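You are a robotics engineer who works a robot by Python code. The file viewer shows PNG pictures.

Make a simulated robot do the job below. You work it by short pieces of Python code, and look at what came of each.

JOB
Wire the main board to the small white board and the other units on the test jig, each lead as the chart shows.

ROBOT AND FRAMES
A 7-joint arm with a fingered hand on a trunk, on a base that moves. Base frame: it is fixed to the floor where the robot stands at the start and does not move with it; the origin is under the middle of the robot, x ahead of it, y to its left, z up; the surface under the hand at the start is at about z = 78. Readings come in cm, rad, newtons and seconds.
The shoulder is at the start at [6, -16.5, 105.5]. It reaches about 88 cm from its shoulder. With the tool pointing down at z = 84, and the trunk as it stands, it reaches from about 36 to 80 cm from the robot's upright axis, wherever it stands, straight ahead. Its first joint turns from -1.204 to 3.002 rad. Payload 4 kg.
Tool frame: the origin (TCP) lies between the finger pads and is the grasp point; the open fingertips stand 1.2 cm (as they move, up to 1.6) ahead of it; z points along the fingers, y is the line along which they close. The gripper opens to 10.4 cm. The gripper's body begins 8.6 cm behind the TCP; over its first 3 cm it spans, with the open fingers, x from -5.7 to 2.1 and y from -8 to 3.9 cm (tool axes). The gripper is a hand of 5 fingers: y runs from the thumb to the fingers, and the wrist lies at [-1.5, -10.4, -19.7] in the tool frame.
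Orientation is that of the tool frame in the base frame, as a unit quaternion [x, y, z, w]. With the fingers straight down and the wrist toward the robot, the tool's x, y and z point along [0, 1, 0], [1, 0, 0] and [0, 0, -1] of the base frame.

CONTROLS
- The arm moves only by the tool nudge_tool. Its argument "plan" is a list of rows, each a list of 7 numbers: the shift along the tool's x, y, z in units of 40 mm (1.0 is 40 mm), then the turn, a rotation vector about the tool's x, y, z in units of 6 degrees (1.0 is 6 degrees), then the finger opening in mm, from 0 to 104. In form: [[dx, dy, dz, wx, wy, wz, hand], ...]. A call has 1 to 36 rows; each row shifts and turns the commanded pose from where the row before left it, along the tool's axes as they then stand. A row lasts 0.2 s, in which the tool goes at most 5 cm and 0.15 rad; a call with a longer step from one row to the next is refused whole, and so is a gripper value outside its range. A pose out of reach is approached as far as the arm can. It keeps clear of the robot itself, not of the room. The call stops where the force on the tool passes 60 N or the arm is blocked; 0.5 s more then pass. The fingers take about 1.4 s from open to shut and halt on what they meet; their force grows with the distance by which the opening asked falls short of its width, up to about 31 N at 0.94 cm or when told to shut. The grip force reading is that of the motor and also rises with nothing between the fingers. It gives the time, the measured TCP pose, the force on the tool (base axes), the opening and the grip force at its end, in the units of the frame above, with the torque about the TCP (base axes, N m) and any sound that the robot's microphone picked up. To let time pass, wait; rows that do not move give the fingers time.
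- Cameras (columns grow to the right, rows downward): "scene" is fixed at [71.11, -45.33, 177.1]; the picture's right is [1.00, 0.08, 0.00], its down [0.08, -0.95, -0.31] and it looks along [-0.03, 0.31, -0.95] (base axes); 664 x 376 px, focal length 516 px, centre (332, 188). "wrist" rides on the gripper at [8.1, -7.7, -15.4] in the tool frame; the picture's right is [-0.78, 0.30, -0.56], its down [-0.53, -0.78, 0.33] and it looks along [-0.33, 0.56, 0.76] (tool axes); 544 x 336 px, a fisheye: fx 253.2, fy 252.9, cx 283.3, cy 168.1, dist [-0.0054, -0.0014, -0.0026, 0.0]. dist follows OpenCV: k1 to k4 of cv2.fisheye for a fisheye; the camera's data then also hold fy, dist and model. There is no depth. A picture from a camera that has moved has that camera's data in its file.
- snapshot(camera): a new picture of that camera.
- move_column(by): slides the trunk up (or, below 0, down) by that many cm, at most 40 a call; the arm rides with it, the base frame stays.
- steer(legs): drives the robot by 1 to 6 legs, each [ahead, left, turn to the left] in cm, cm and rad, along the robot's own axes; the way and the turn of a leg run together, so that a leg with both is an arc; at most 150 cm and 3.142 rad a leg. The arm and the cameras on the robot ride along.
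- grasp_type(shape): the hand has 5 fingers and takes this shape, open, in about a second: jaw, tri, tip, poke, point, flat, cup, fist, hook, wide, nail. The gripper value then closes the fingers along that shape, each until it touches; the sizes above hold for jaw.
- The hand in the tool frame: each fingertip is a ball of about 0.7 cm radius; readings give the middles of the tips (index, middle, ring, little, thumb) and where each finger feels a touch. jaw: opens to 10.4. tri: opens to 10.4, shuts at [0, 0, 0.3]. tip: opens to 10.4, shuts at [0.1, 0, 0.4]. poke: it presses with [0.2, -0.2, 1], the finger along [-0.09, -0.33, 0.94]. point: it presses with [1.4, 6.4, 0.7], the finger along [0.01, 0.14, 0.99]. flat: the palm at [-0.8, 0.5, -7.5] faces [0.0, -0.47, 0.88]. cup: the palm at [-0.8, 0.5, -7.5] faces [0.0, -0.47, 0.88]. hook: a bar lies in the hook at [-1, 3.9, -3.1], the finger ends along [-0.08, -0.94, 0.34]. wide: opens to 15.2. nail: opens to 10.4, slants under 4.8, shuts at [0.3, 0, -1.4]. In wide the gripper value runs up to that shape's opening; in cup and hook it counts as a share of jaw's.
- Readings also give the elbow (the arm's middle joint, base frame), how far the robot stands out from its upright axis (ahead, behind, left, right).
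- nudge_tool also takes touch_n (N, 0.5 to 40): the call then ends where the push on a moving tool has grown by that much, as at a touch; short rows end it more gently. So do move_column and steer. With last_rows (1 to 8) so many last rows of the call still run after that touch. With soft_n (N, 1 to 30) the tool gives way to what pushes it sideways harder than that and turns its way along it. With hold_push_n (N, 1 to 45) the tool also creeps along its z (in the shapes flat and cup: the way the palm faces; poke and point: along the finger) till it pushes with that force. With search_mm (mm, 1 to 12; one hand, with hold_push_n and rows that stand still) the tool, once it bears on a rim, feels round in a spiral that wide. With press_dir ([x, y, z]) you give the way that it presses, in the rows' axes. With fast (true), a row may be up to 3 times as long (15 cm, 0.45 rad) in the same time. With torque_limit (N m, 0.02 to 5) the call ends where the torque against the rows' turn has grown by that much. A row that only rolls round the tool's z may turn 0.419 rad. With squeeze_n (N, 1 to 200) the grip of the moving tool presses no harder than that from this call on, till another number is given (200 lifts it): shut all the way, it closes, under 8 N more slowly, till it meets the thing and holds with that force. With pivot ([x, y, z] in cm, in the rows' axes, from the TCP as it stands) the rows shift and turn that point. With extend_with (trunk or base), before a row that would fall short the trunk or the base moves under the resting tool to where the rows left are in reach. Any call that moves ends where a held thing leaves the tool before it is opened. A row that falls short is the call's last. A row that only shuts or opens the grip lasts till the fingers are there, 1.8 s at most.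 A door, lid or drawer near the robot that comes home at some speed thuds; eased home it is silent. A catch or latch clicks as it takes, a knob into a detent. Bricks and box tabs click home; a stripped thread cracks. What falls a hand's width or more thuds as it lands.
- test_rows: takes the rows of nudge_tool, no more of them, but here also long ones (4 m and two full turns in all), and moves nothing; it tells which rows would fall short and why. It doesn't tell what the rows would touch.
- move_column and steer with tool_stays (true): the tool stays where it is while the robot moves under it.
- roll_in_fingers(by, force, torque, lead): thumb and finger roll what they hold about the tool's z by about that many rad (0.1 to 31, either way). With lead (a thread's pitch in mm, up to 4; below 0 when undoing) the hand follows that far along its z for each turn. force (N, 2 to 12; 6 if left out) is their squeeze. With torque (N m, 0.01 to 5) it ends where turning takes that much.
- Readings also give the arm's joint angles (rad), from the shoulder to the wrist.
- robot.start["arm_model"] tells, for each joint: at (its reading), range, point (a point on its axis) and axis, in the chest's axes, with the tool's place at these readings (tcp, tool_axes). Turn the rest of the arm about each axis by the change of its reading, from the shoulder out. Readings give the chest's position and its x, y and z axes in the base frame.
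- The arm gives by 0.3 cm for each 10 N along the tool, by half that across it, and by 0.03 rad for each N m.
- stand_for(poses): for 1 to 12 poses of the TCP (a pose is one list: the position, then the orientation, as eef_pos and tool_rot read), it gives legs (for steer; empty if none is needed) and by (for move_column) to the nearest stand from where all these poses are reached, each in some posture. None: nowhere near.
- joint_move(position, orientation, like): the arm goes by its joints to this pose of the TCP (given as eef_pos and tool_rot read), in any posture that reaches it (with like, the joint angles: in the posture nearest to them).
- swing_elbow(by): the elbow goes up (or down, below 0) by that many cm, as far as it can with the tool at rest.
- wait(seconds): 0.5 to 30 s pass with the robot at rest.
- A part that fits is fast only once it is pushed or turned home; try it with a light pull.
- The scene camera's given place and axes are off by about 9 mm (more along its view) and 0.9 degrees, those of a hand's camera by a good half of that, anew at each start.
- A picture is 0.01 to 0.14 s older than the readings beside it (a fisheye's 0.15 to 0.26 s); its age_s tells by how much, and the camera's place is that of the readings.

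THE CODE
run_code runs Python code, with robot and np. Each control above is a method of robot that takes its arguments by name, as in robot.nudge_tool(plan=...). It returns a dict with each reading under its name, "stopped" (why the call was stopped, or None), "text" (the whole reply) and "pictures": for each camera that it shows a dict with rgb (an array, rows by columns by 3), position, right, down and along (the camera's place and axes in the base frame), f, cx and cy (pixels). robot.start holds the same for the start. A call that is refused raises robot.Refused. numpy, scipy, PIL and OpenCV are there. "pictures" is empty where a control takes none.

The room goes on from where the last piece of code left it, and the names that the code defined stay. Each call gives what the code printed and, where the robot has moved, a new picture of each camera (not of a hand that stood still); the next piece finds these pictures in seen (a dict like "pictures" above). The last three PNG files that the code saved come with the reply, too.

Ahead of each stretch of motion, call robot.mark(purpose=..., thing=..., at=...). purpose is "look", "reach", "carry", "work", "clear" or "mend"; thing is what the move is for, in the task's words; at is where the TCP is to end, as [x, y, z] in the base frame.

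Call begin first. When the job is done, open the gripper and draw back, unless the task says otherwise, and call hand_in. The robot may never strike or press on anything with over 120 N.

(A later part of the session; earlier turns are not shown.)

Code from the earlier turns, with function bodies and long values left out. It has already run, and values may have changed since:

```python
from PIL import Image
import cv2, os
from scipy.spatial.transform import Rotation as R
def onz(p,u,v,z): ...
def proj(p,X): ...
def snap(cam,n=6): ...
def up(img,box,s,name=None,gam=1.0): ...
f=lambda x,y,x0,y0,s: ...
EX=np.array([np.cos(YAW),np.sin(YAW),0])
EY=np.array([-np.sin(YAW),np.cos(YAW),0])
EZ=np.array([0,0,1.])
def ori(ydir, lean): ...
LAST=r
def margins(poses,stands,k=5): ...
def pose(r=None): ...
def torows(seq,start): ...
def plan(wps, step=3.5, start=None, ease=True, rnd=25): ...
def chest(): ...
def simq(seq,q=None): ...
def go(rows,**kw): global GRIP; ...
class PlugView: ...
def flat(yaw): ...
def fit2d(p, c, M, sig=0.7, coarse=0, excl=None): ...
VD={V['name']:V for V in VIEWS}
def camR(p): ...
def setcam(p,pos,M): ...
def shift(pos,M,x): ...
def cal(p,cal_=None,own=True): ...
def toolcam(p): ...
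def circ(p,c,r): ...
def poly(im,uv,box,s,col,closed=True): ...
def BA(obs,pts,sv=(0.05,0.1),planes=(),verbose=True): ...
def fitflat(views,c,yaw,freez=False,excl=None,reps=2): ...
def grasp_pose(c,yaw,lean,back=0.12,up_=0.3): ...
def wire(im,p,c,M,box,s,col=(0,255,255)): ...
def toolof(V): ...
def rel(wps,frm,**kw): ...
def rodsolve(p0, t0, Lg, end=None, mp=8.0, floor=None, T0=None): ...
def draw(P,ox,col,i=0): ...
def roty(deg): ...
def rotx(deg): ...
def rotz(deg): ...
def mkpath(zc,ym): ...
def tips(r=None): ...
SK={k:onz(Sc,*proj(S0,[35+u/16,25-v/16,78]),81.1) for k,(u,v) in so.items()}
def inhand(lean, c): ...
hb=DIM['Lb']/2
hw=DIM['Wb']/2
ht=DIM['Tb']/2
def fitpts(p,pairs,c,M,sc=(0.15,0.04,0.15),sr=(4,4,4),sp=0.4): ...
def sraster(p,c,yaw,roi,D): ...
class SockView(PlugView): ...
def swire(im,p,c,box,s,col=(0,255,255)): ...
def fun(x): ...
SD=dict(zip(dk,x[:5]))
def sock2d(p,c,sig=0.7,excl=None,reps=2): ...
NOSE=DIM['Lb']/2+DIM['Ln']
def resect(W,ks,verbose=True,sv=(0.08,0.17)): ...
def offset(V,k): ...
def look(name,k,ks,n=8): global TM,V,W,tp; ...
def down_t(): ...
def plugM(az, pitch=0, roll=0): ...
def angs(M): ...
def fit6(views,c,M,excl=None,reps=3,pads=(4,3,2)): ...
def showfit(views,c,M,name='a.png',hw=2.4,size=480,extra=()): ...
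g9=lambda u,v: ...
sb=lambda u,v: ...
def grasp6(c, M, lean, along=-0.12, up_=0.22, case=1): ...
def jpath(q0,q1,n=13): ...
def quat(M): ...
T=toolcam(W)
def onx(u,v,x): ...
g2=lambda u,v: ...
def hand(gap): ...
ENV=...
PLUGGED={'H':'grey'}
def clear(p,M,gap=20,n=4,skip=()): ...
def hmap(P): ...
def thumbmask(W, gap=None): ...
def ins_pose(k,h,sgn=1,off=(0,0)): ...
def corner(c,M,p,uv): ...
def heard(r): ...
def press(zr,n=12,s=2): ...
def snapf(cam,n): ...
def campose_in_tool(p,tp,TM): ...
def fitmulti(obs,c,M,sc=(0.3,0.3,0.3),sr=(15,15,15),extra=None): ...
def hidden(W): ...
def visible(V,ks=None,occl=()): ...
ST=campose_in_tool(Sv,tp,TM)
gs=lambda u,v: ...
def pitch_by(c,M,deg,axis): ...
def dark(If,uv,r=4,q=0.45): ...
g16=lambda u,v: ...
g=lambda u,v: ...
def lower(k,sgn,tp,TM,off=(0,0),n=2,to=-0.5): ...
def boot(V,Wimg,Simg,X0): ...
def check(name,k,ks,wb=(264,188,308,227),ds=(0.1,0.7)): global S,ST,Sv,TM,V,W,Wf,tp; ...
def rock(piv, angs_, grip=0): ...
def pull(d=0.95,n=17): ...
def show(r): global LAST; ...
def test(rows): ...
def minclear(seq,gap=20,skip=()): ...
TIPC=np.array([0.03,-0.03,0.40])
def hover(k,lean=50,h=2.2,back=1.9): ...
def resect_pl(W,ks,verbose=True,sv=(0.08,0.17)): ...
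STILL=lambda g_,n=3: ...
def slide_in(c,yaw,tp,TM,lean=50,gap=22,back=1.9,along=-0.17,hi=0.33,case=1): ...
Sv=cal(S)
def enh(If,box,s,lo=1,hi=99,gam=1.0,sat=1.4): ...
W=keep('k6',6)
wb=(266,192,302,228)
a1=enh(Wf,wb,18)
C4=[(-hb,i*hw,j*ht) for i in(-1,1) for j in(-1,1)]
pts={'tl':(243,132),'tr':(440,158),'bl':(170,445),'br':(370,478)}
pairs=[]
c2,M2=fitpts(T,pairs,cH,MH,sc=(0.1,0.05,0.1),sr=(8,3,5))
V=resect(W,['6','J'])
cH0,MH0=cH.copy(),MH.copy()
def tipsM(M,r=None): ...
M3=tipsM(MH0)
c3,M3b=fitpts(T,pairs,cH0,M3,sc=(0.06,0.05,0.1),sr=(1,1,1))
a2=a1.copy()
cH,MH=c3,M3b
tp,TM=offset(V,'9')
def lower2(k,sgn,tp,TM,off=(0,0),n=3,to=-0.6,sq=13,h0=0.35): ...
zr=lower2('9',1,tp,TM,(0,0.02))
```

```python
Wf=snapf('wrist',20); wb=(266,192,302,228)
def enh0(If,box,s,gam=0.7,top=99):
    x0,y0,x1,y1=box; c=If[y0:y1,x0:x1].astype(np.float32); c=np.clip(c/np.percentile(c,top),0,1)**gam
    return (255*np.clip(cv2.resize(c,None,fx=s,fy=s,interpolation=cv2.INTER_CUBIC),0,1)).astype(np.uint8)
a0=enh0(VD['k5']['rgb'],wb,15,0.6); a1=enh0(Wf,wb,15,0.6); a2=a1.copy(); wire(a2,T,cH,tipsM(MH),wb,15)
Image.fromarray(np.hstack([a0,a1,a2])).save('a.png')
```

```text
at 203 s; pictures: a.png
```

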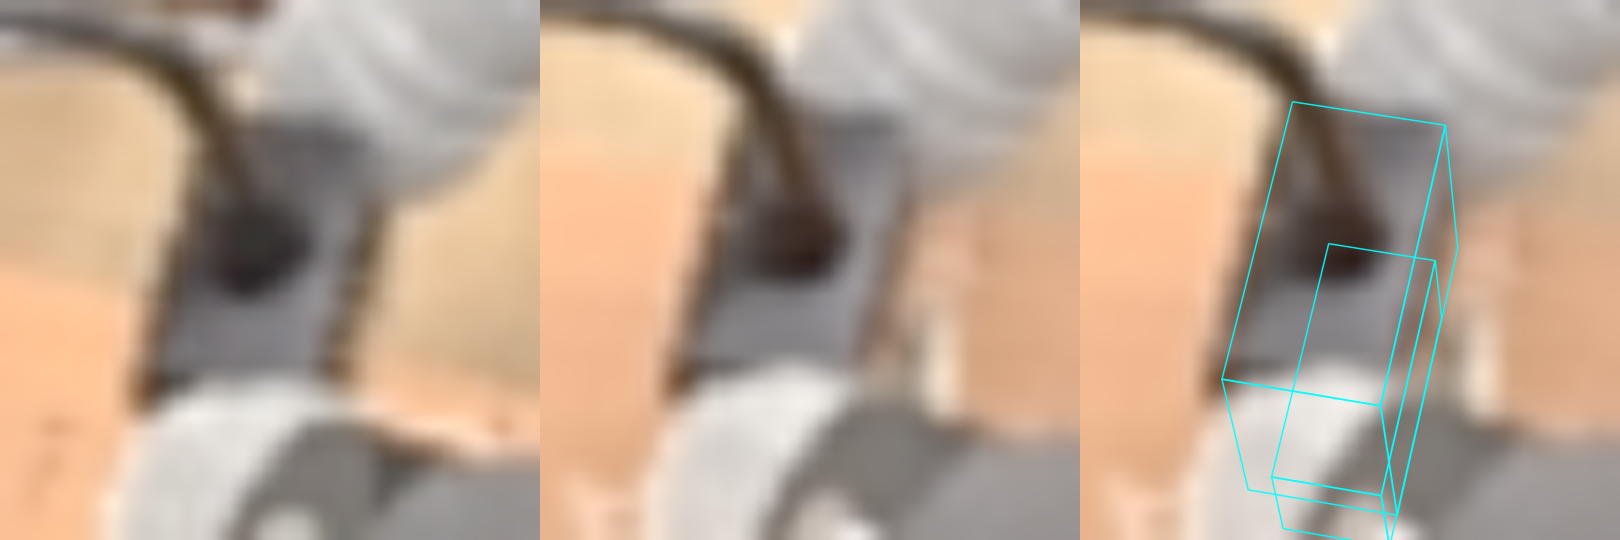

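```python
def nudge(ex=0,ey=0,lift=0.2,down=0.8,n=3):
    p0,M0=pose(); a=p0+EZ*lift+(EX*ex+EY*ey)*0.5; b=p0+EZ*lift+EX*ex+EY*ey
    rows=torows([(a,M0,0),(b,M0,0),(b,M0,0)],(p0,M0))+plan([(b-EZ*(lift+down),M0,0)],start=(b,M0,0),step=0.1,ease=False)[0]
    r=go(rows,touch_n=n); d=pose()[0]-p0; print('moved ex %.2f ey %.2f depth %.2f'%(d@EX,d@EY,pose()[0][2]-zr)); return r
cH=cH+np.array([0,0.05,0])
nudge(-0.15,0.0); tips(); check('k8','9',['6','J'])
```

```text
t 204.7 p [95.1, -10.03, 82.87] F [0.0, -0.6, 1.0] grip 9.7 q [-0.03, 1.04, -0.41, 1.79, 0.01, -1.39, 2.7]  STOP stopped in row 8: the force on the tool changed by as much a
moved ex -0.03 ey -0.04 depth -0.05
tips [0.09, 1.23, 0.46] [-0.08, -1.11, 0.35] touch [[0.12, 0.97, 0.37], None, None, None, [-0.01, -0.71, 0.32]]
nose tip - socket (ex,ey,z): 0.07 0.06 -0.13  nose lean x -0.2 y 0.6 yaw -0.6  tool-reading [ 0.04  0.15 -0.14]
at 205 s; pictures: scene, wrist, a.png
```

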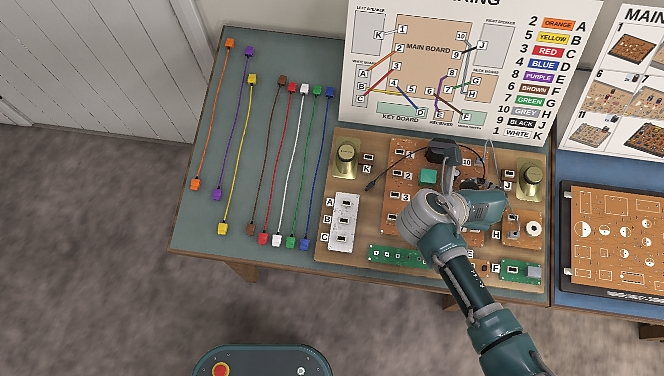

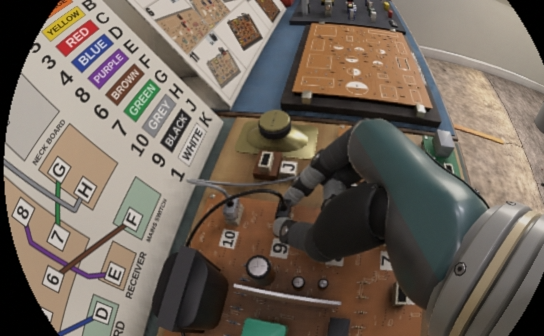

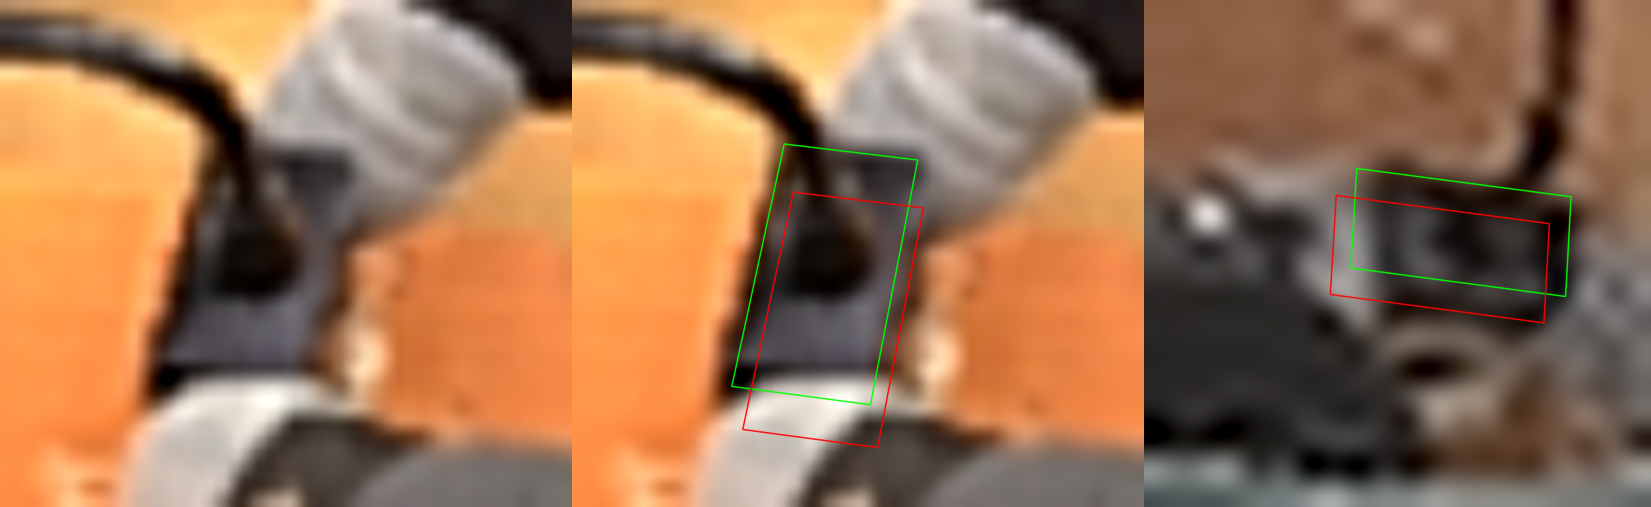

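```python
print(SD)
Wf=snapf('wrist',20); wb=(268,194,304,230); s=15
a1=enh0(Wf,wb,s,0.7); a2=a1.copy(); wire(a2,T,cH,tipsM(MH),wb,s); swire(a2,V,SK['9'],wb,s,(255,0,0))
Sf=snapf('scene',12); u,v=proj(Sv,SK['9']+EZ).astype(int); bx=(u-10,v-10,u+10,v+10); b=enh0(Sf,bx,27,0.6); wire(b,ST,cH,tipsM(MH),bx,27); swire(b,Sv,SK['9'],bx,27,(255,0,0))
Image.fromarray(np.hstack([a1,a2,b])).save('a.png')
V=resect(W,['6','J'])
print(LAST['text'])
```

```text
{'Wo': np.float64(1.8428099556438595), 'To': np.float64(1.024949044939973), 'Wi': np.float64(1.3963629363385537), 'Ti': np.float64(0.6328163313704736), 'H': np.float64(0.5690933502103017)}
resect  6(3.9,-1.1|16) J(0.5,-0.2|10) 
  x [-0.09  0.05  0.15  0.03 -0.04  0.61] res [0.5 0.4]
t: 204.7
eef_pos: [95.1, -10.03, 82.87]
tool_rot: [0.719, 0.606, 0.258, -0.223]
wrist_force: [0.0, -0.6, 1.0]
wrist_torque: [0.0, -0.01, -0.02]
finger_gap: 1.09
grip_force: 9.7
shape: tip
fingertips: [[0.09, 1.23, 0.46], [-0.88, -0.16, -5.81], [-2.56, -0.34, -6.59], [-3.71, -0.56, -6.98], [-0.08, -1.11, 0.35]]
touch: [[0.12, 0.97, 0.37], -, -, -, [-0.01, -0.71, 0.32]]
joint angles: [-0.028, 1.04, -0.414, 1.794, 0.005, -1.386, 2.7]
elbow: [95.52, -50.07, 106.46]
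joints allow a turn about the tool's z of: [3.665, -2.443]
trunk travel left (down, up): [-73.9, 17.1]
robot x, y, heading: [51.02, -60.82, 1.659]
stands out: [48.7, 24.0, 24.0, 53.6]
chest position: [51.52, -60.77, 124.35]
chest axes: [[-0.0866, 0.9962, -0.0012], [-0.9962, -0.0866, 0.0036], [0.0035, 0.0015, 1.0]]
stopped in row 8: the force on the tool changed by as much as was asked; the commanded pose now lies on the row's line, as far along as the tool got
at 205 s; pictures: a.png
```

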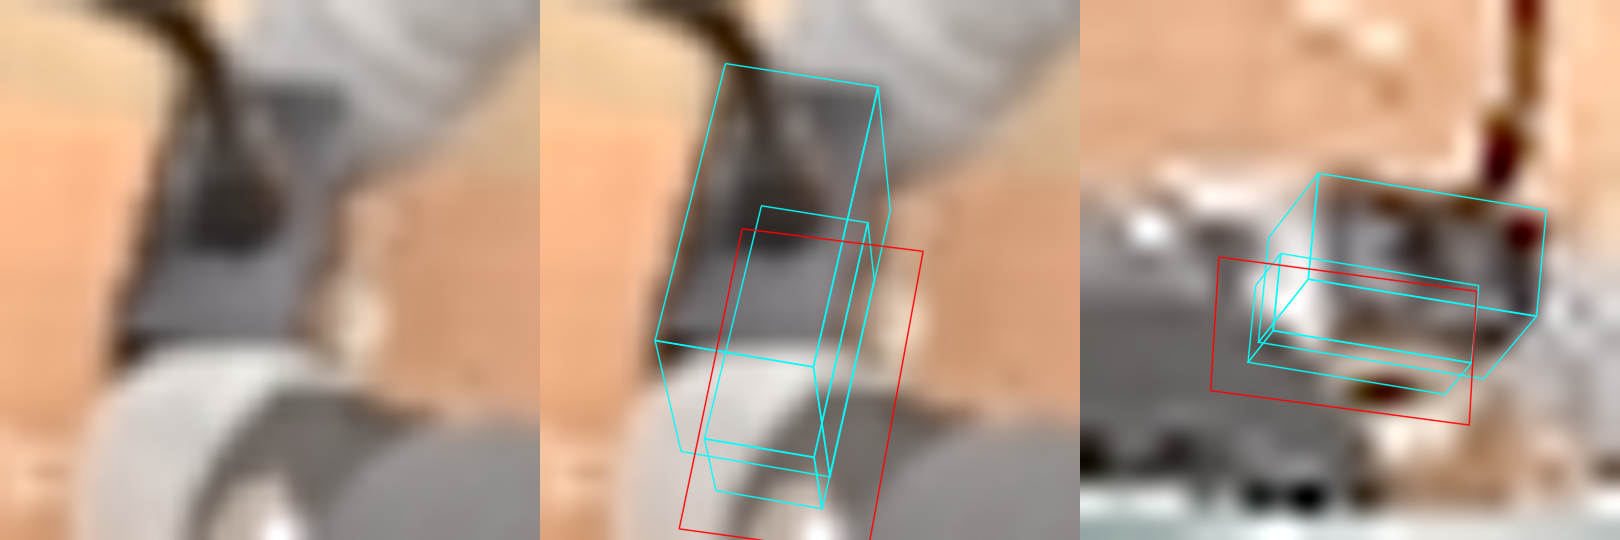

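```python
robot.mark(purpose='work',thing='press black plug home in socket 9',at=list(map(float,pose()[0]-EZ*0.75)))
p_before=pose()[0]
r=press(zr,13,2); print(r['text'][-420:]); tips(); d=pose()[0]-p_before; print(d@EX,d@EY)
check('k9','9',['6','J'])
```

```text
t 221.5 p [95.0, -10.04, 82.33] F [2.6, 0.4, 5.4] grip 13.3 q [-0.07, 1.01, -0.39, 1.79, -0.08, -1.35, 2.7]  
depth -0.59 []
2, -1.349, 2.7]
elbow: [95.36, -50.34, 105.64]
joints allow a turn about the tool's z of: [3.665, -2.618]
the tool went since the first touch: [-0.11, -0.1, -0.39]
trunk travel left (down, up): [-73.9, 17.1]
robot x, y, heading: [51.03, -60.82, 1.659]
stands out: [48.4, 24.0, 24.0, 53.1]
chest position: [51.38, -60.85, 124.38]
chest axes: [[-0.0864, 0.9963, -0.0004], [-0.9963, -0.0864, 0.0035], [0.0034, 0.0007, 1.0]]
tips [0.11, 1.44, 0.37] [-0.11, -1.13, 0.24] touch [[0.02, 1.03, 0.45], None, None, None, [-0.1, -0.59, 0.29]]
-0.0992585413918015 -0.015739820862096472
nose tip - socket (ex,ey,z): -0.00 -0.10 -0.62  nose lean x 1.5 y 1.7 yaw 1.7  tool-reading [ 0.02 -0.03 -0.1 ]
at 222 s; pictures: scene, wrist, a.png
```

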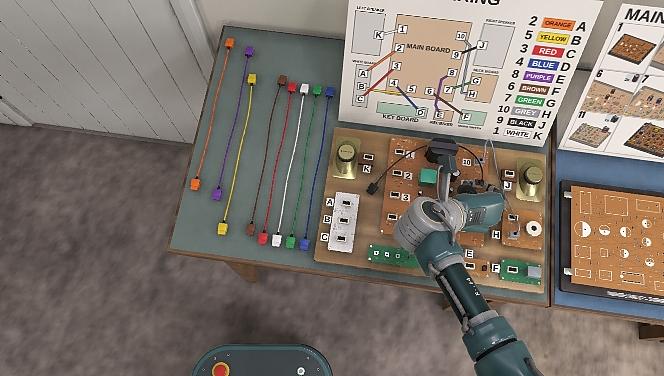

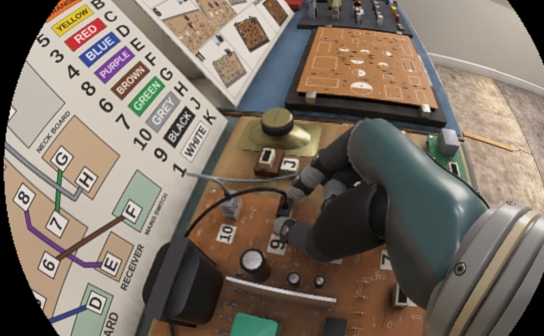

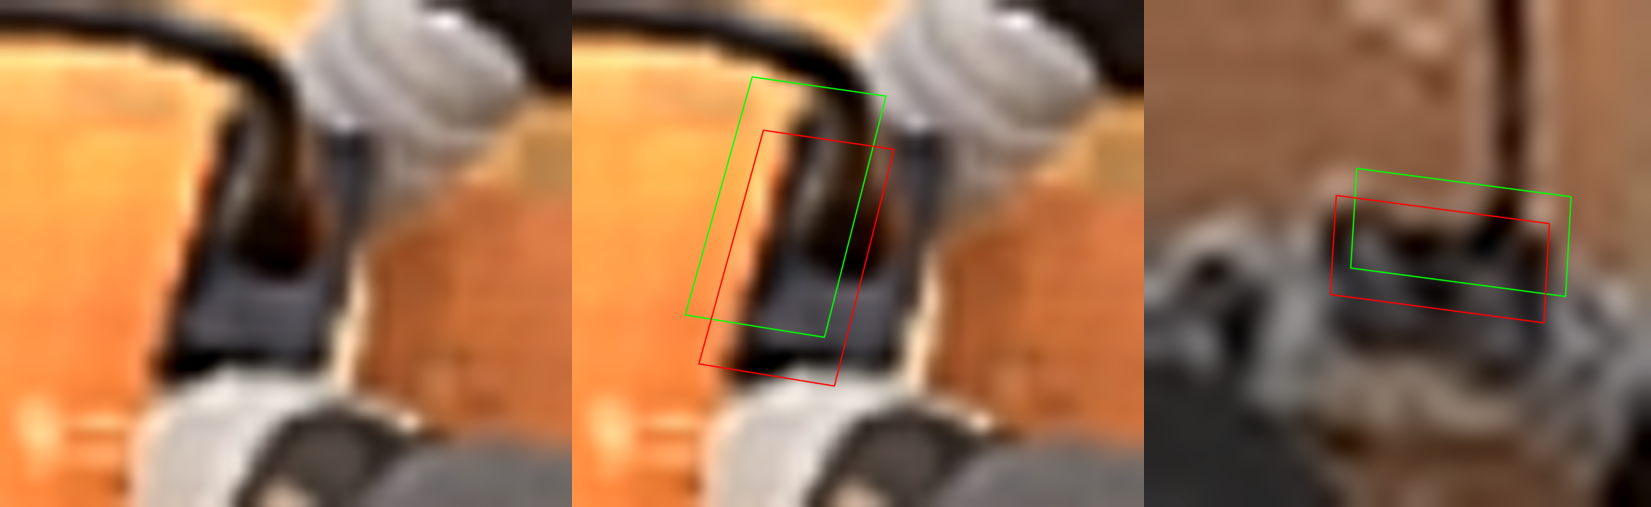

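```python
piv=SK['9']+(pose()[0]-tp)-EZ*0.25
rows=rock(piv,[(-2,0.7,0),(-4.5,1.4,0),(-7,2,0)])+[[0]*7]*2
r=go(rows); tips(); check('k10','9',['6','J'])
```

```text
t 222.8 p [94.88, -9.96, 82.38] F [3.8, -1.4, 6.1] grip 13.1 q [-0.01, 1.02, -0.39, 1.77, 0.07, -1.4, 2.57]  
tips [0.11, 1.44, 0.37] [-0.11, -1.13, 0.24] touch [[-0.02, 0.96, 0.41], None, None, None, [-0.1, -0.6, 0.24]]
nose tip - socket (ex,ey,z): -0.16 -0.16 -0.61  nose lean x -0.6 y -5.0 yaw 1.7  tool-reading [ 0.06  0.04 -0.1 ]
at 223 s; pictures: scene, wrist, a.png
```

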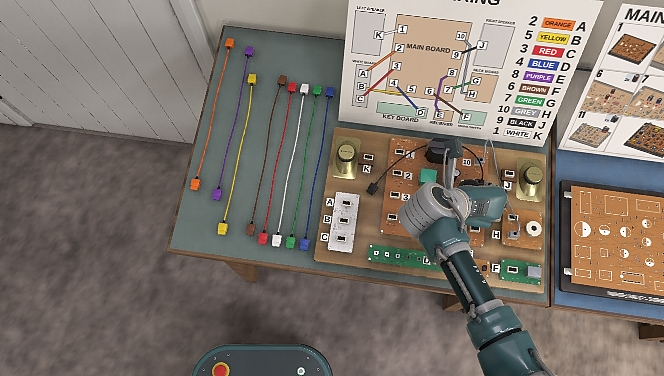

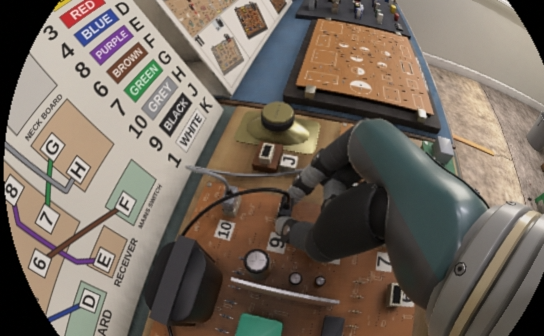

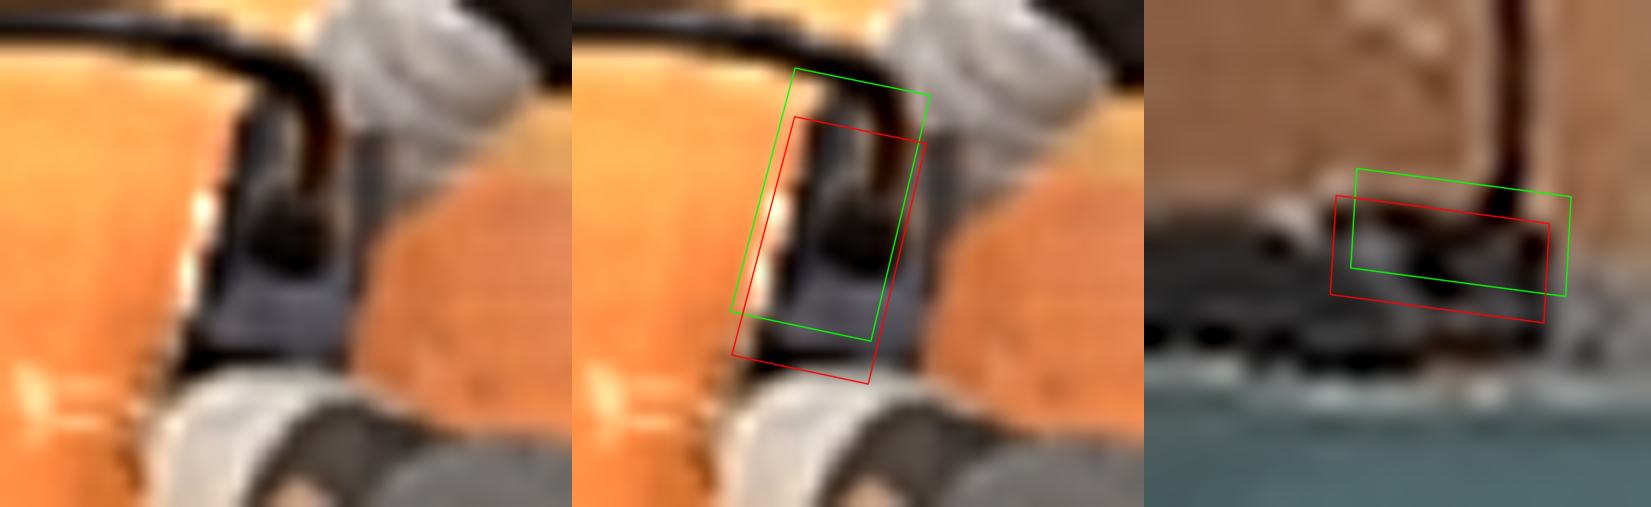

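```python
p0,M0=pose()
seq=[(p0+EX*0.08+EY*0.08+EZ*0.08,M0,0),(p0+EX*0.16+EY*0.17+EZ*0.12,M0,0),(p0+EX*0.2+EY*0.25+EZ*0.12,M0,0)]
r=go(torows(seq,(p0,M0))+[[0]*7]*3); tips(); check('k11','9',['6','J'])
```

```text
t 224.2 p [94.89, -9.67, 82.35] F [-0.9, -4.0, 5.2] grip 12.9 q [0.0, 1.02, -0.39, 1.77, 0.08, -1.39, 2.56]  
tips [0.11, 1.44, 0.37] [-0.15, -1.07, 0.26] touch [[-0.04, 0.92, 0.4], None, None, None, [-0.08, -0.58, 0.37]]
nose tip - socket (ex,ey,z): -0.14 0.04 -0.59  nose lean x -0.6 y -5.2 yaw 1.9  tool-reading [ 0.08 -0.04 -0.05]
at 224 s; pictures: scene, wrist, a.png
```

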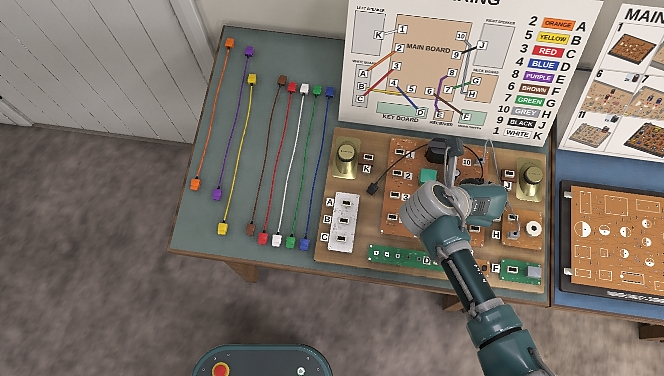

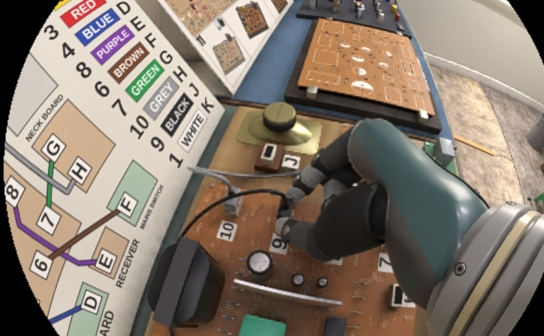

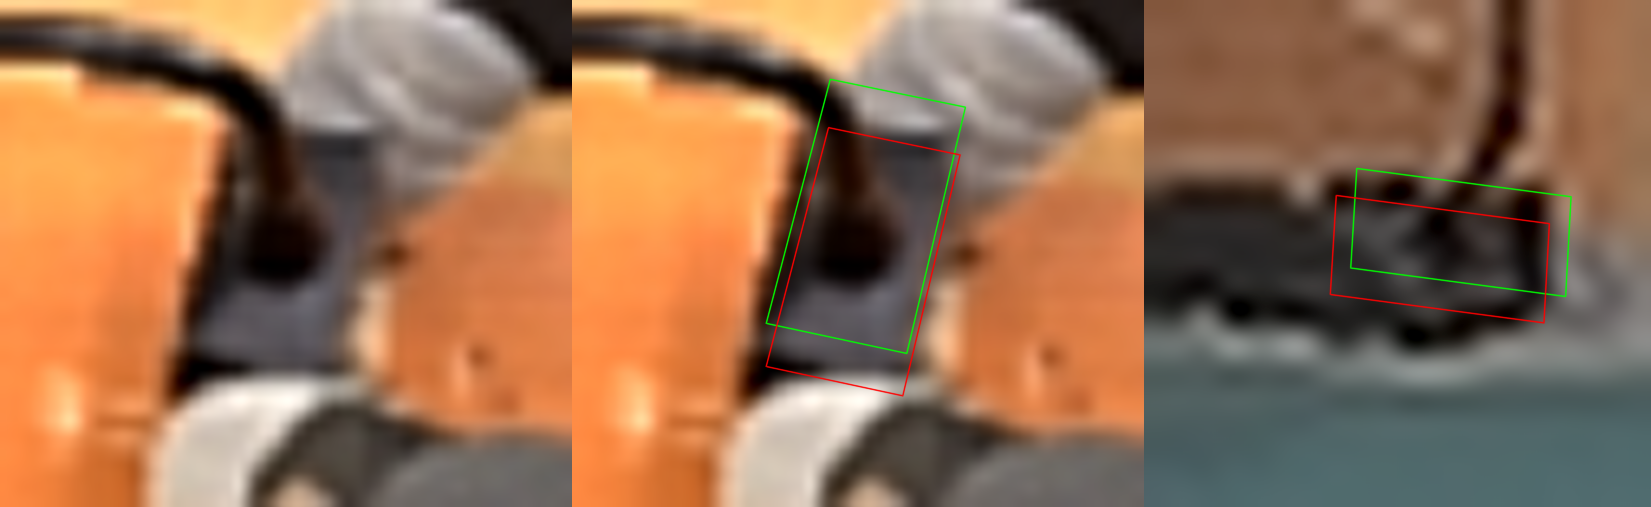

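```python
p0,M0=pose()
r=go(torows([(p0-EY*0.04,M0,0)],(p0,M0))+[[0]*7]*8,hold_push_n=13,press_dir=down_t()); print('depth %.2f'%(pose()[0][2]-zr)); tips(); check('k12','9',['6','J'])
```

```text
t 226.2 p [94.79, -9.94, 81.86] F [-1.5, -5.7, 13.7] grip 12.6 q [0.0, 1.01, -0.39, 1.75, 0.06, -1.38, 2.56] ['heard: snap'] 
depth -1.06
tips [0.11, 1.44, 0.37] [0.02, -1.06, 0.18] touch [[-0.01, 1.0, 0.44], None, None, None, [-0.03, -0.6, 0.31]]
nose tip - socket (ex,ey,z): -0.10 -0.05 -1.07  nose lean x -0.1 y -5.0 yaw 1.9  tool-reading [ 0.2   0.13 -0.03]
at 226 s; pictures: scene, wrist, a.png
```

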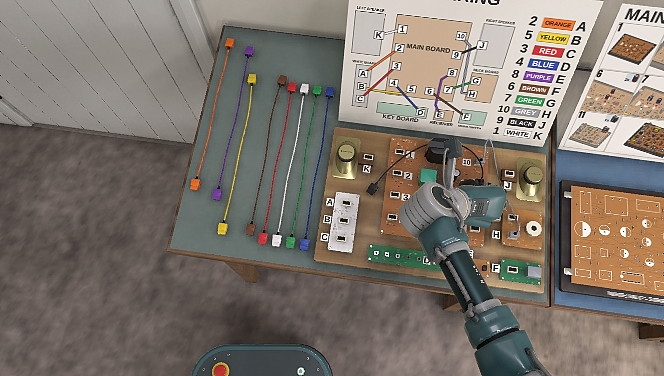

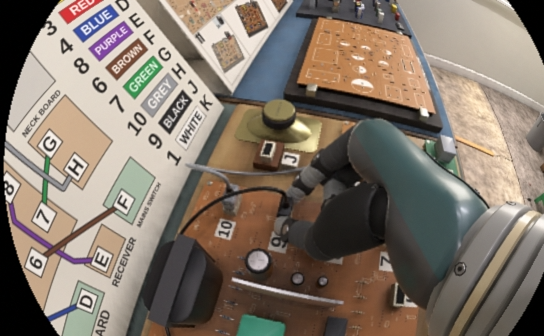

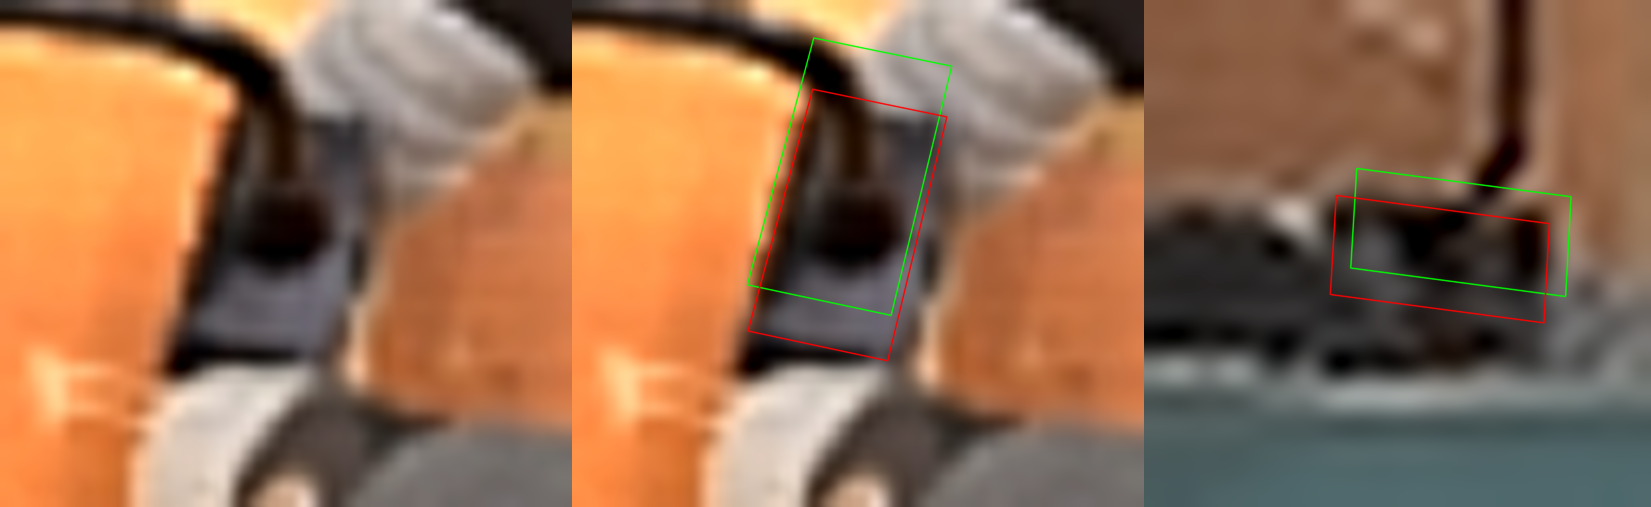

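```python
robot.mark(purpose='work',thing='light pull on black plug in socket 9',at=list(map(float,pose()[0]+EZ*0.4)))
r=pull(1.2,19); print('depth %.2f'%(pose()[0][2]-zr))
PLUGGED.add('9') if isinstance(PLUGGED,set) else PLUGGED.update({'9':1})
print(PLUGGED)
S=snap('scene',8); Sv=cal(S)
Image.fromarray(up(S['rgb'],(345,135,465,215),10,None,0.8)).save('a.png')
```

```text
t 228.5 p [94.98, -9.82, 82.16] F [0.7, 0.7, -6.5] grip 12.8 q [-0.01, 1.02, -0.38, 1.77, 0.07, -1.4, 2.55]  
rose 0.3 []
depth -0.76
{'H': 'grey', '10': 'grey', '9': 1}
at 229 s; pictures: scene, wrist, a.png
```

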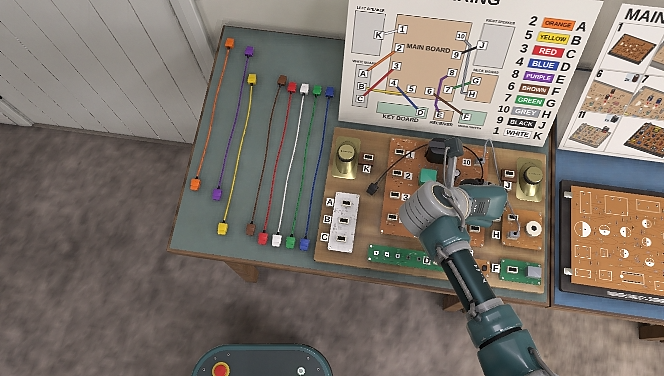

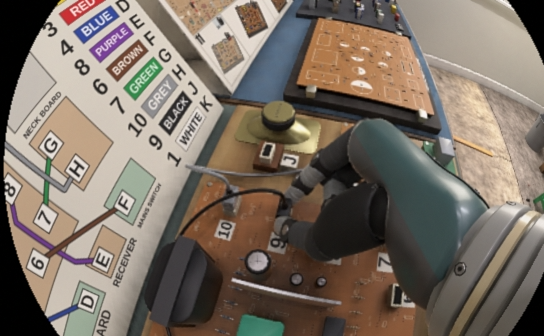

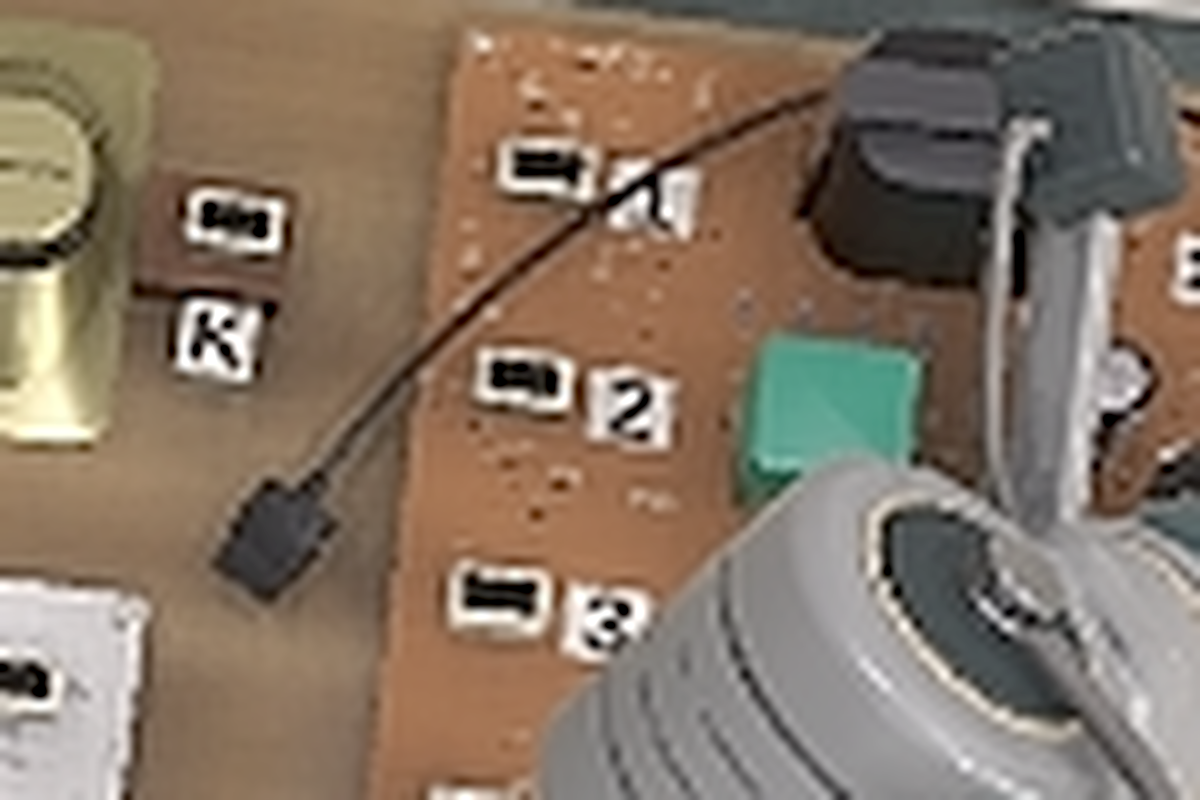

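```python
PLUGGED['9']='black'
c0=onz(Sv,*f(280,535,345,135,10),79.9); c0[2]=79.72
c,yaw,e=fitflat([Sv],c0,np.radians(230),reps=3); print(c,np.degrees(yaw),e)
showfit([Sv],c,flat(yaw))
BT=(c.copy(),yaw)
def cur_stand():
    r=LAST; x,y,h=r['robot x, y, heading']; return (x,y,h,r['chest position'][2])
print(ENV, TIPC)
print(cur_stand())
```

```text
[ 75.12 -11.53  79.72] 238.0149251890628 10.919088945556902
{'table': ((73, -3), (36, 27), 78.15), 'jig': ((86.2, -14.3), (21.3, 13.7), 79.3), 'main': ((86.9, -11.5), (9.8, 9.9), 80.35), 'whiteb': ((69.9, -19), (2.3, 5.8), 80.35), 'keyb': ((82.3, -24.9), (7.5, 1.8), 80.35), 'Eb': ((94.5, -25.6), (2.9, 1.7), 80.35), 'Fb': ((103, -25.8), (3.6, 2), 80.35), 'Fsw': ((105.3, -25.8), (1.2, 1), 81.6), 'neckb': ((103.3, -17.5), (3.5, 3.7), 80.35), 'neck': ((105.8, -17.5), (1.5, 1.5), 81.2), 'hs': ((88.75, -10.4), (0.15, 3.6), 83.2), 'capB': ((90.8, -7.8), (0.75, 0.75), 82.2), 'cap1': ((90.13, -13.02), (0.28, 0.28), 81.4), 'cap2': ((90.04, -11.24), (0.3, 0.3), 81.6), 'cap3': ((84, -12.3), (0.3, 0.3), 81.5), 'green': ((85.5, -9.1), (1.6, 1.6), 82.2), 'fly': ((87.8, -3.9), (2.7, 2), 85.5), 'ic': ((85.2, -14.4), (2.2, 0.7), 80.8), 'spkR': ((105.8, -7), (1.6, 1.6), 82.2), 'spkL': ((69.3, -5.2), (1.6, 1.6), 82.2), 'coneR': ((105.8, -7), (1.9, 3.2), 80.6), 'coneL': ((69.3, -5.2), (1.9, 3.2), 80.6), 'Jb': ((101.3, -6.8), (1.5, 1.1), 80.35), 'Kb': ((73.7, -5.7), (1.5, 1.1), 80.35), 'nextb': ((135, -18), (24, 11), 81), 'S1': ((np.float64(79.8357157048411), np.float64(-4.0282880034924196)), (0.92, 0.51), 81.1), 'S2': ((np.float64(79.57856168367321), np.float64(-8.523414136961556)), (0.92, 0.51), 81.1), 'S3': ((np.float64(79.32682523795027), np.float64(-13.0333735838286)), (0.92, 0.51), 81.1), 'S4': ((np.float64(79.06240254608984), np.float64(-17.5200253766981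)), (0.92, 0.51), 81.1), 'S5': ((np.float64(84.26936626199168), np.float64(-18.82818705604337)), (0.92, 0.51), 81.1), 'S6': ((np.float64(89.5819442072027), np.float64(-19.12710591836192)), (0.92, 0.51), 81.1), 'S7': ((np.float64(94.62389702589502), np.float64(-18.417769137601443)), (0.92, 0.51), 81.1), 'S8': ((np.float64(94.88626517687774), np.float64(-13.94822716578027)), (0.92, 0.51), 81.1), 'S9': ((np.float64(95.14753655439199), np.float64(-9.468936865166773)), (0.92, 0.51), 81.1), 'S10': ((np.float64(95.40181520754994), np.float64(-4.977676667975282)), (0.92, 0.51), 81.1), 'SK': ((np.float64(73.75076971395369), np.float64(-5.700337773769663)), (0.92, 0.51), 81.1), 'SA': ((np.float64(70.1071586694619), np.float64(-15.482375888864368)), (0.92, 0.51), 81.1), 'SB': ((np.float64(69.91123143945468), np.float64(-18.986480369498878)), (0.92, 0.51), 81.1), 'SC': ((np.float64(69.70565005718409), np.float64(-22.470171350445874)), (0.92, 0.51), 81.1), 'SD': ((np.float64(87.91479134629948), np.float64(-25.27183365218464)), (0.92, 0.51), 81.1), 'SE': ((np.float64(93.61574999547919), np.float64(-25.541075223714884)), (0.92, 0.51), 81.1), 'SF': ((np.float64(101.4010421894669), np.float64(-25.678617722026072)), (0.92, 0.51), 81.1), 'SG': ((np.float64(101.77601392404321), np.float64(-15.671000871965756)), (0.92, 0.51), 81.1), 'SH': ((np.float64(101.60305141094494), np.float64(-19.266456794860442)), (0.92, 0.51), 81.1), 'SJ': ((np.float64(101.30942576950918), np.float64(-6.826942299847804)), (0.92, 0.51), 81.1)} [ 0.03 -0.03  0.4 ]
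(51.03, -60.82, 1.659, 124.34)
at 229 s; pictures: a.png
```

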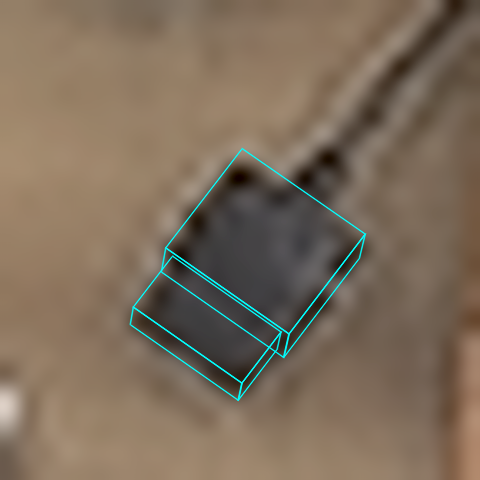

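```python
def insT(k,MHx,cHx,sgn,h=0):
    Mp=np.stack([-EZ,sgn*EX,np.cross(-EZ,sgn*EX)],1); T_=Mp@MHx.T
    return SK[k]+EZ*(h+NOSE)-T_@cHx,T_
st0=cur_stand()
stands=[st0,(st0[0],st0[1],st0[2],112),(st0[0],st0[1],st0[2],135),(60,-60.5,1.659,124),(70,-60.5,1.659,124),(80,-60.5,1.659,124),(70,-60.5,1.659,135),(80,-60.5,1.9,124)]
for case in (1,2):
  for lean in (40,50):
    pg,Mg=grasp6(c,flat(yaw),lean,case=case); cHx=Mg.T@(c-pg); MHx=Mg.T@flat(yaw)
    ps=[(pg,Mg)]+[insT('J',MHx,cHx,s) for s in(1,-1)]
    print('case',case,'lean',lean,'toolz',[np.round(P[1][:,2],2) for P in ps[1:]],[clear(*P,20,2) for P in ps])
    print(np.round(margins(ps,stands,6),2).T)
```

```text
case 1 lean 40 toolz [array([ 0.04,  0.76, -0.64]), array([-0.04, -0.76, -0.64])] [[(-2.09, 'chart', 'cam'), (-0.6, 'main', 'idx')], [(0.53, 'spkR', 'idxtip'), (1.07, 'SJ', 'thbtip')], [(-5.21, 'chart', 'wrist'), (0.51, 'spkR', 'thbtip')]]
[[ 0.09  0.15 -1.    0.12 -1.   -1.   -1.    0.11]
 [ 0.82  0.64  0.69  0.19  0.62  0.4   0.54  0.46]
 [-1.   -1.   -1.   -1.   -1.   -1.   -1.   -1.  ]]
case 1 lean 50 toolz [array([ 0.04,  0.64, -0.77]), array([-0.04, -0.64, -0.77])] [[(-4.33, 'chart', 'cam'), (-0.7, 'main', 'idx')], [(0.54, 'spkR', 'idxtip'), (1.08, 'SJ', 'thbtip')], [(-1.94, 'chart', 'wrist'), (0.53, 'spkR', 'thbtip')]]
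[[-1.   -1.   -1.   -1.   -1.   -1.   -1.   -1.  ]
 [ 0.21  0.67  0.79  0.29  0.43  0.43  0.43  0.49]
 [-1.   -1.   -1.   -1.   -1.   -1.   -1.    0.21]]
case 2 lean 40 toolz [array([ 0.04,  0.76, -0.64]), array([-0.04, -0.76, -0.64])] [[(-0.29, 'fly', 'palm'), (-0.15, 'main', 'thb')], [(0.28, 'spkR', 'thb'), (1.02, 'SJ', 'idxtip')], [(-7.07, 'chart', 'cam'), (0.44, 'spkR', 'idxtip')]]
[[ 0.52  0.7  -1.    0.79  0.8   0.71  0.65  0.82]
 [ 0.89  1.01 -1.    1.18  0.9   0.72  1.24  0.65]
 [-1.   -1.   -1.   -1.   -1.   -1.   -1.    0.09]]
case 2 lean 50 toolz [array([ 0.04,  0.64, -0.77]), array([-0.04, -0.64, -0.77])] [[(-1.62, 'fly', 'palm'), (-0.95, 'main', 'lit')], [(0.42, 'spkR', 'thbtip'), (1.02, 'SJ', 'idxtip')], [(-4.72, 'chart', 'cam'), (0.47, 'spkR', 'idxtip')]]
[[ 0.32  0.52 -1.    0.7   0.8   0.71 -1.    0.85]
 [ 0.84  1.02 -1.    1.19  0.93  0.74  1.23  0.67]
 [-1.    0.3  -1.    0.09  0.31  0.1  -1.    0.23]]
at 229 s; pictures: none, as the robot has not moved
```

```python
for lean in (32,36,40):
  for roll in (0,-8,8):
    Mp=plugM(np.degrees(yaw),0,roll)
    pg,Mg=grasp6(c,Mp,lean,case=2,up_=0.3); cHx=Mg.T@(c-pg); MHx=Mg.T@Mp
    print(lean,roll,clear(pg,Mg,20,5))
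  print('   ins',clear(*insT('J',MHx,cHx,1,-0.9),20,6))
C,Rr,N=hand(20); pg,Mg=grasp6(c,flat(yaw),38,case=2,up_=0.3); Pw=pg+C@Mg.T
for n_,P_,r_ in zip(N,Pw,Rr):
    if n_ in('palm','lit','wrist'): print(n_,P_,round(r_,1))
im=up(Sv['rgb'],(415,130,475,185),14,None,0.7).copy()
E=ENV['fly']; Q=np.array([[*E[0],z]+EX*i*E[1][0]+EY*j*E[1][1] for z in (85.5,) for i,j in((-1,-1),(1,-1),(1,1),(-1,1))])
S0=cal(robot.start['pictures']['scene']) if 'pictures' in robot.start else Sv
im=up(S0['rgb'],(415,130,475,185),14,None,0.7).copy(); poly(im,proj(Sv,Q),np.array((415,130)),14,(0,255,0)); Image.fromarray(im).save('a.png')
```

```text
32 0 [(-0.01, 'main', 'thb'), (0.18, 'S3', 'thb'), (0.73, 'jig', 'idx'), (0.76, 'SK', 'rng'), (1.26, 'S2', 'rng')]
32 -8 [(-0.35, 'main', 'thb'), (-0.16, 'S3', 'thb'), (0.47, 'fly', 'palm'), (0.7, 'jig', 'thb'), (1.01, 'S2', 'rng')]
32 8 [(0.27, 'SK', 'rng'), (0.3, 'main', 'thb'), (0.43, 'jig', 'idx'), (0.59, 'S3', 'thb'), (0.86, 'Kb', 'rng')]
   ins [(-0.31, 'spkR', 'thb'), (0.36, 'SJ', 'idxtip'), (0.5, 'Fsw', 'cam'), (0.66, 'Jb', 'idxtip'), (0.68, 'coneR', 'thb'), (0.86, 'nextb', 'cam')]
36 0 [(-0.04, 'main', 'thb'), (0.12, 'S3', 'thb'), (0.55, 'SK', 'rng'), (0.57, 'fly', 'palm'), (0.71, 'jig', 'idx')]
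36 -8 [(-0.37, 'main', 'thb'), (-0.25, 'fly', 'palm'), (-0.23, 'S3', 'thb'), (0.68, 'jig', 'thb'), (0.83, 'S2', 'rng')]
36 8 [(0.1, 'SK', 'rng'), (0.27, 'main', 'thb'), (0.41, 'jig', 'idx'), (0.54, 'Kb', 'rng'), (0.54, 'S3', 'thb')]
   ins [(-0.33, 'spkR', 'thb'), (0.36, 'SJ', 'idxtip'), (0.66, 'Jb', 'idxtip'), (0.72, 'coneR', 'thbtip'), (1.04, 'P9', 'idx'), (1.49, 'Fsw', 'cam')]
40 0 [(-0.22, 'fly', 'palm'), (-0.07, 'main', 'thb'), (0.07, 'S3', 'thb'), (0.38, 'SK', 'rng'), (0.64, 'Kb', 'rng')]
40 -8 [(-0.99, 'fly', 'palm'), (-0.4, 'main', 'thb'), (-0.29, 'S3', 'thb'), (0.65, 'S2', 'rng'), (0.65, 'jig', 'thb')]
40 8 [(0.02, 'SK', 'rng'), (0.02, 'main', 'lit'), (0.22, 'Kb', 'rng'), (0.38, 'jig', 'idx'), (0.49, 'S3', 'thb')]
   ins [(-0.34, 'spkR', 'thb'), (0.36, 'SJ', 'idxtip'), (0.66, 'Jb', 'idxtip'), (0.76, 'coneR', 'thbtip'), (1.14, 'P9', 'idx'), (2.1, 'S9', 'idx')]
lit [79.5  -5.96 82.99] 0.6
lit [79.24 -6.   82.64] 0.6
lit [78.98 -6.04 82.3 ] 0.6
lit [78.72 -6.08 81.96] 0.6
lit [78.46 -6.12 81.62] 0.6
lit [78.46 -6.12 81.62] 0.6
lit [78.13 -5.8  81.58] 0.7
lit [77.8  -5.48 81.54] 0.7
lit [77.46 -5.16 81.49] 0.7
lit [77.13 -4.85 81.45] 0.7
lit [77.13 -4.85 81.45] 0.7
lit [77.42 -4.39 81.98] 0.8
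lit [77.7  -3.93 82.51] 0.9
lit [77.99 -3.47 83.04] 0.9
lit [78.28 -3.01 83.57] 1.0
palm [79.18 -3.08 84.76] 1.5
palm [80.45 -3.4  85.4 ] 1.6
palm [81.73 -3.72 86.04] 1.6
palm [83.   -4.04 86.67] 1.7
palm [84.27 -4.36 87.31] 1.8
palm [76.63 -6.22 87.9 ] 1.5
palm [78.07 -6.51 88.45] 1.6
palm [79.51 -6.79 88.99] 1.7
palm [80.95 -7.08 89.54] 1.8
palm [82.4  -7.37 90.08] 1.9
wrist [84.89 -6.2  89.79] 3.6
wrist [85.4  -6.14 90.21] 3.8
wrist [85.92 -6.07 90.62] 3.9
wrist [86.43 -6.01 91.04] 4.1
wrist [86.94 -5.95 91.45] 4.2
wrist [86.94 -5.95 91.45] 4.2
wrist [87.99 -5.81 92.32] 4.5
wrist [89.05 -5.67 93.18] 4.8
wrist [90.11 -5.54 94.05] 5.2
wrist [91.17 -5.4  94.92] 5.5
at 229 s; pictures: a.png
```

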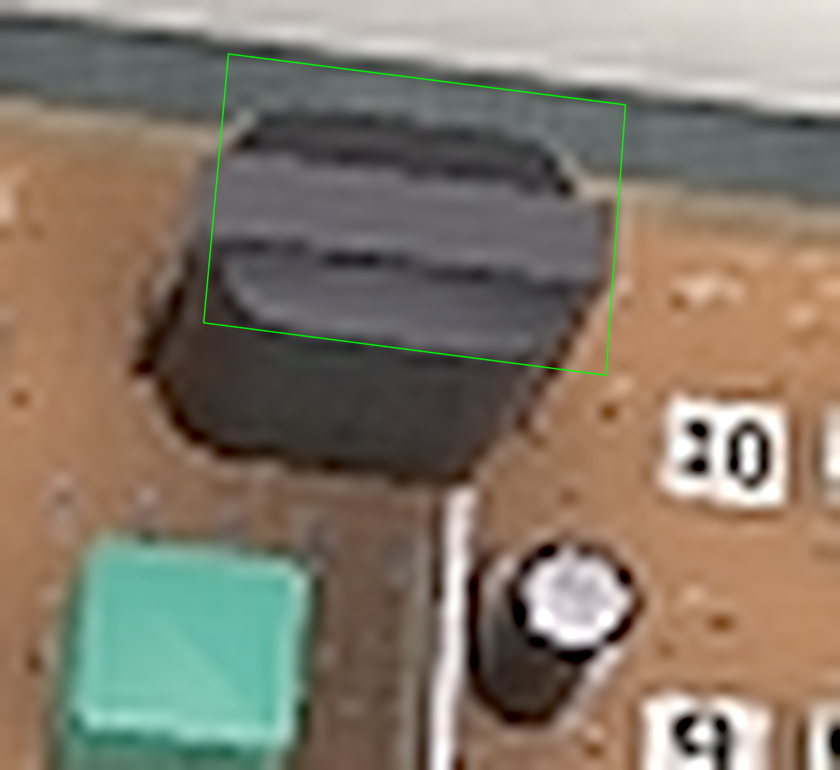

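```python
for uv in((400,500),(385,620),(425,350)): print(onz(Sv,*f(*uv,345,135,10),80.35))
ENV['fly']=((87.7,-4.1),(2.7,1.6),85.5)
def slerp(A,B,t): return R.from_rotvec(R.from_matrix(B@A.T).as_rotvec()*t).as_matrix()@A
def azv(a): return np.array([np.cos(np.radians(a)),np.sin(np.radians(a)),0])
def release_wps(gap=23,back=3.0,upz=2.0,dn=0.3):
    p0,M0=pose(); a=p0-EZ*dn
    rows=torows([(a,M0,0),(a,M0,gap)],(p0,M0))
    b=a-M0[:,2]*back
    return rows,(a,M0,gap),[(b,M0,gap)]
rows0,st,w=release_wps()
ph,Mh=grasp6(c,plugM(np.degrees(yaw),0,4),36,along=0.3,up_=3.2,case=2)
wps=w+[((92,-13,91),ori(azv(20),25),23),((84,-14,93),ori(azv(80),5),23),((77,-13,90),ori(azv(130),22),23),(ph,Mh,23)]
print(Mh,ori(azv(148),36))
rows,seq=plan(wps,step=3.5,start=st)
print(len(rows),minclear(seq[3:],23))
o=simq(seq); print([round(x[2],2) for x in o],np.round(o[-1][0],2)); print(test(rows0+rows))
```

```text
[ 77.35 -11.    80.35]
[ 77.19 -13.48  80.35]
[77.67 -7.84 80.35]
[[-0.46 -0.85 -0.26]
 [-0.66  0.53 -0.53]
 [ 0.59 -0.07 -0.81]] [[-0.43 -0.85  0.31]
 [-0.69  0.53  0.5 ]
 [-0.59  0.   -0.81]]
40 (2.13, 'S3', 'thbtip', 36)
[np.float64(0.49), np.float64(0.54), np.float64(0.49), np.float64(0.43), np.float64(0.36), np.float64(0.3), np.float64(0.23), np.float64(0.17), np.float64(0.11), np.float64(0.06), np.float64(0.01), np.float64(0.0), np.float64(0.05), np.float64(0.13), np.float64(0.22), np.float64(0.32), np.float64(0.42), np.float64(0.45), np.float64(0.41), np.float64(0.39), np.float64(0.36), np.float64(0.35), np.float64(0.34), np.float64(0.34), np.float64(0.34), np.float64(0.34), np.float64(0.34), np.float64(0.34), np.float64(0.35), np.float64(0.38), np.float64(0.45), np.float64(0.54), np.float64(0.63), np.float64(0.74), np.float64(0.85), np.float64(0.98), np.float64(0.88), np.float64(0.75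), np.float64(0.66), np.float64(0.62)] [ 0.71  0.92 -0.9   1.08  2.   -1.39 -0.84]
True
at 229 s; pictures: scene, wrist
```

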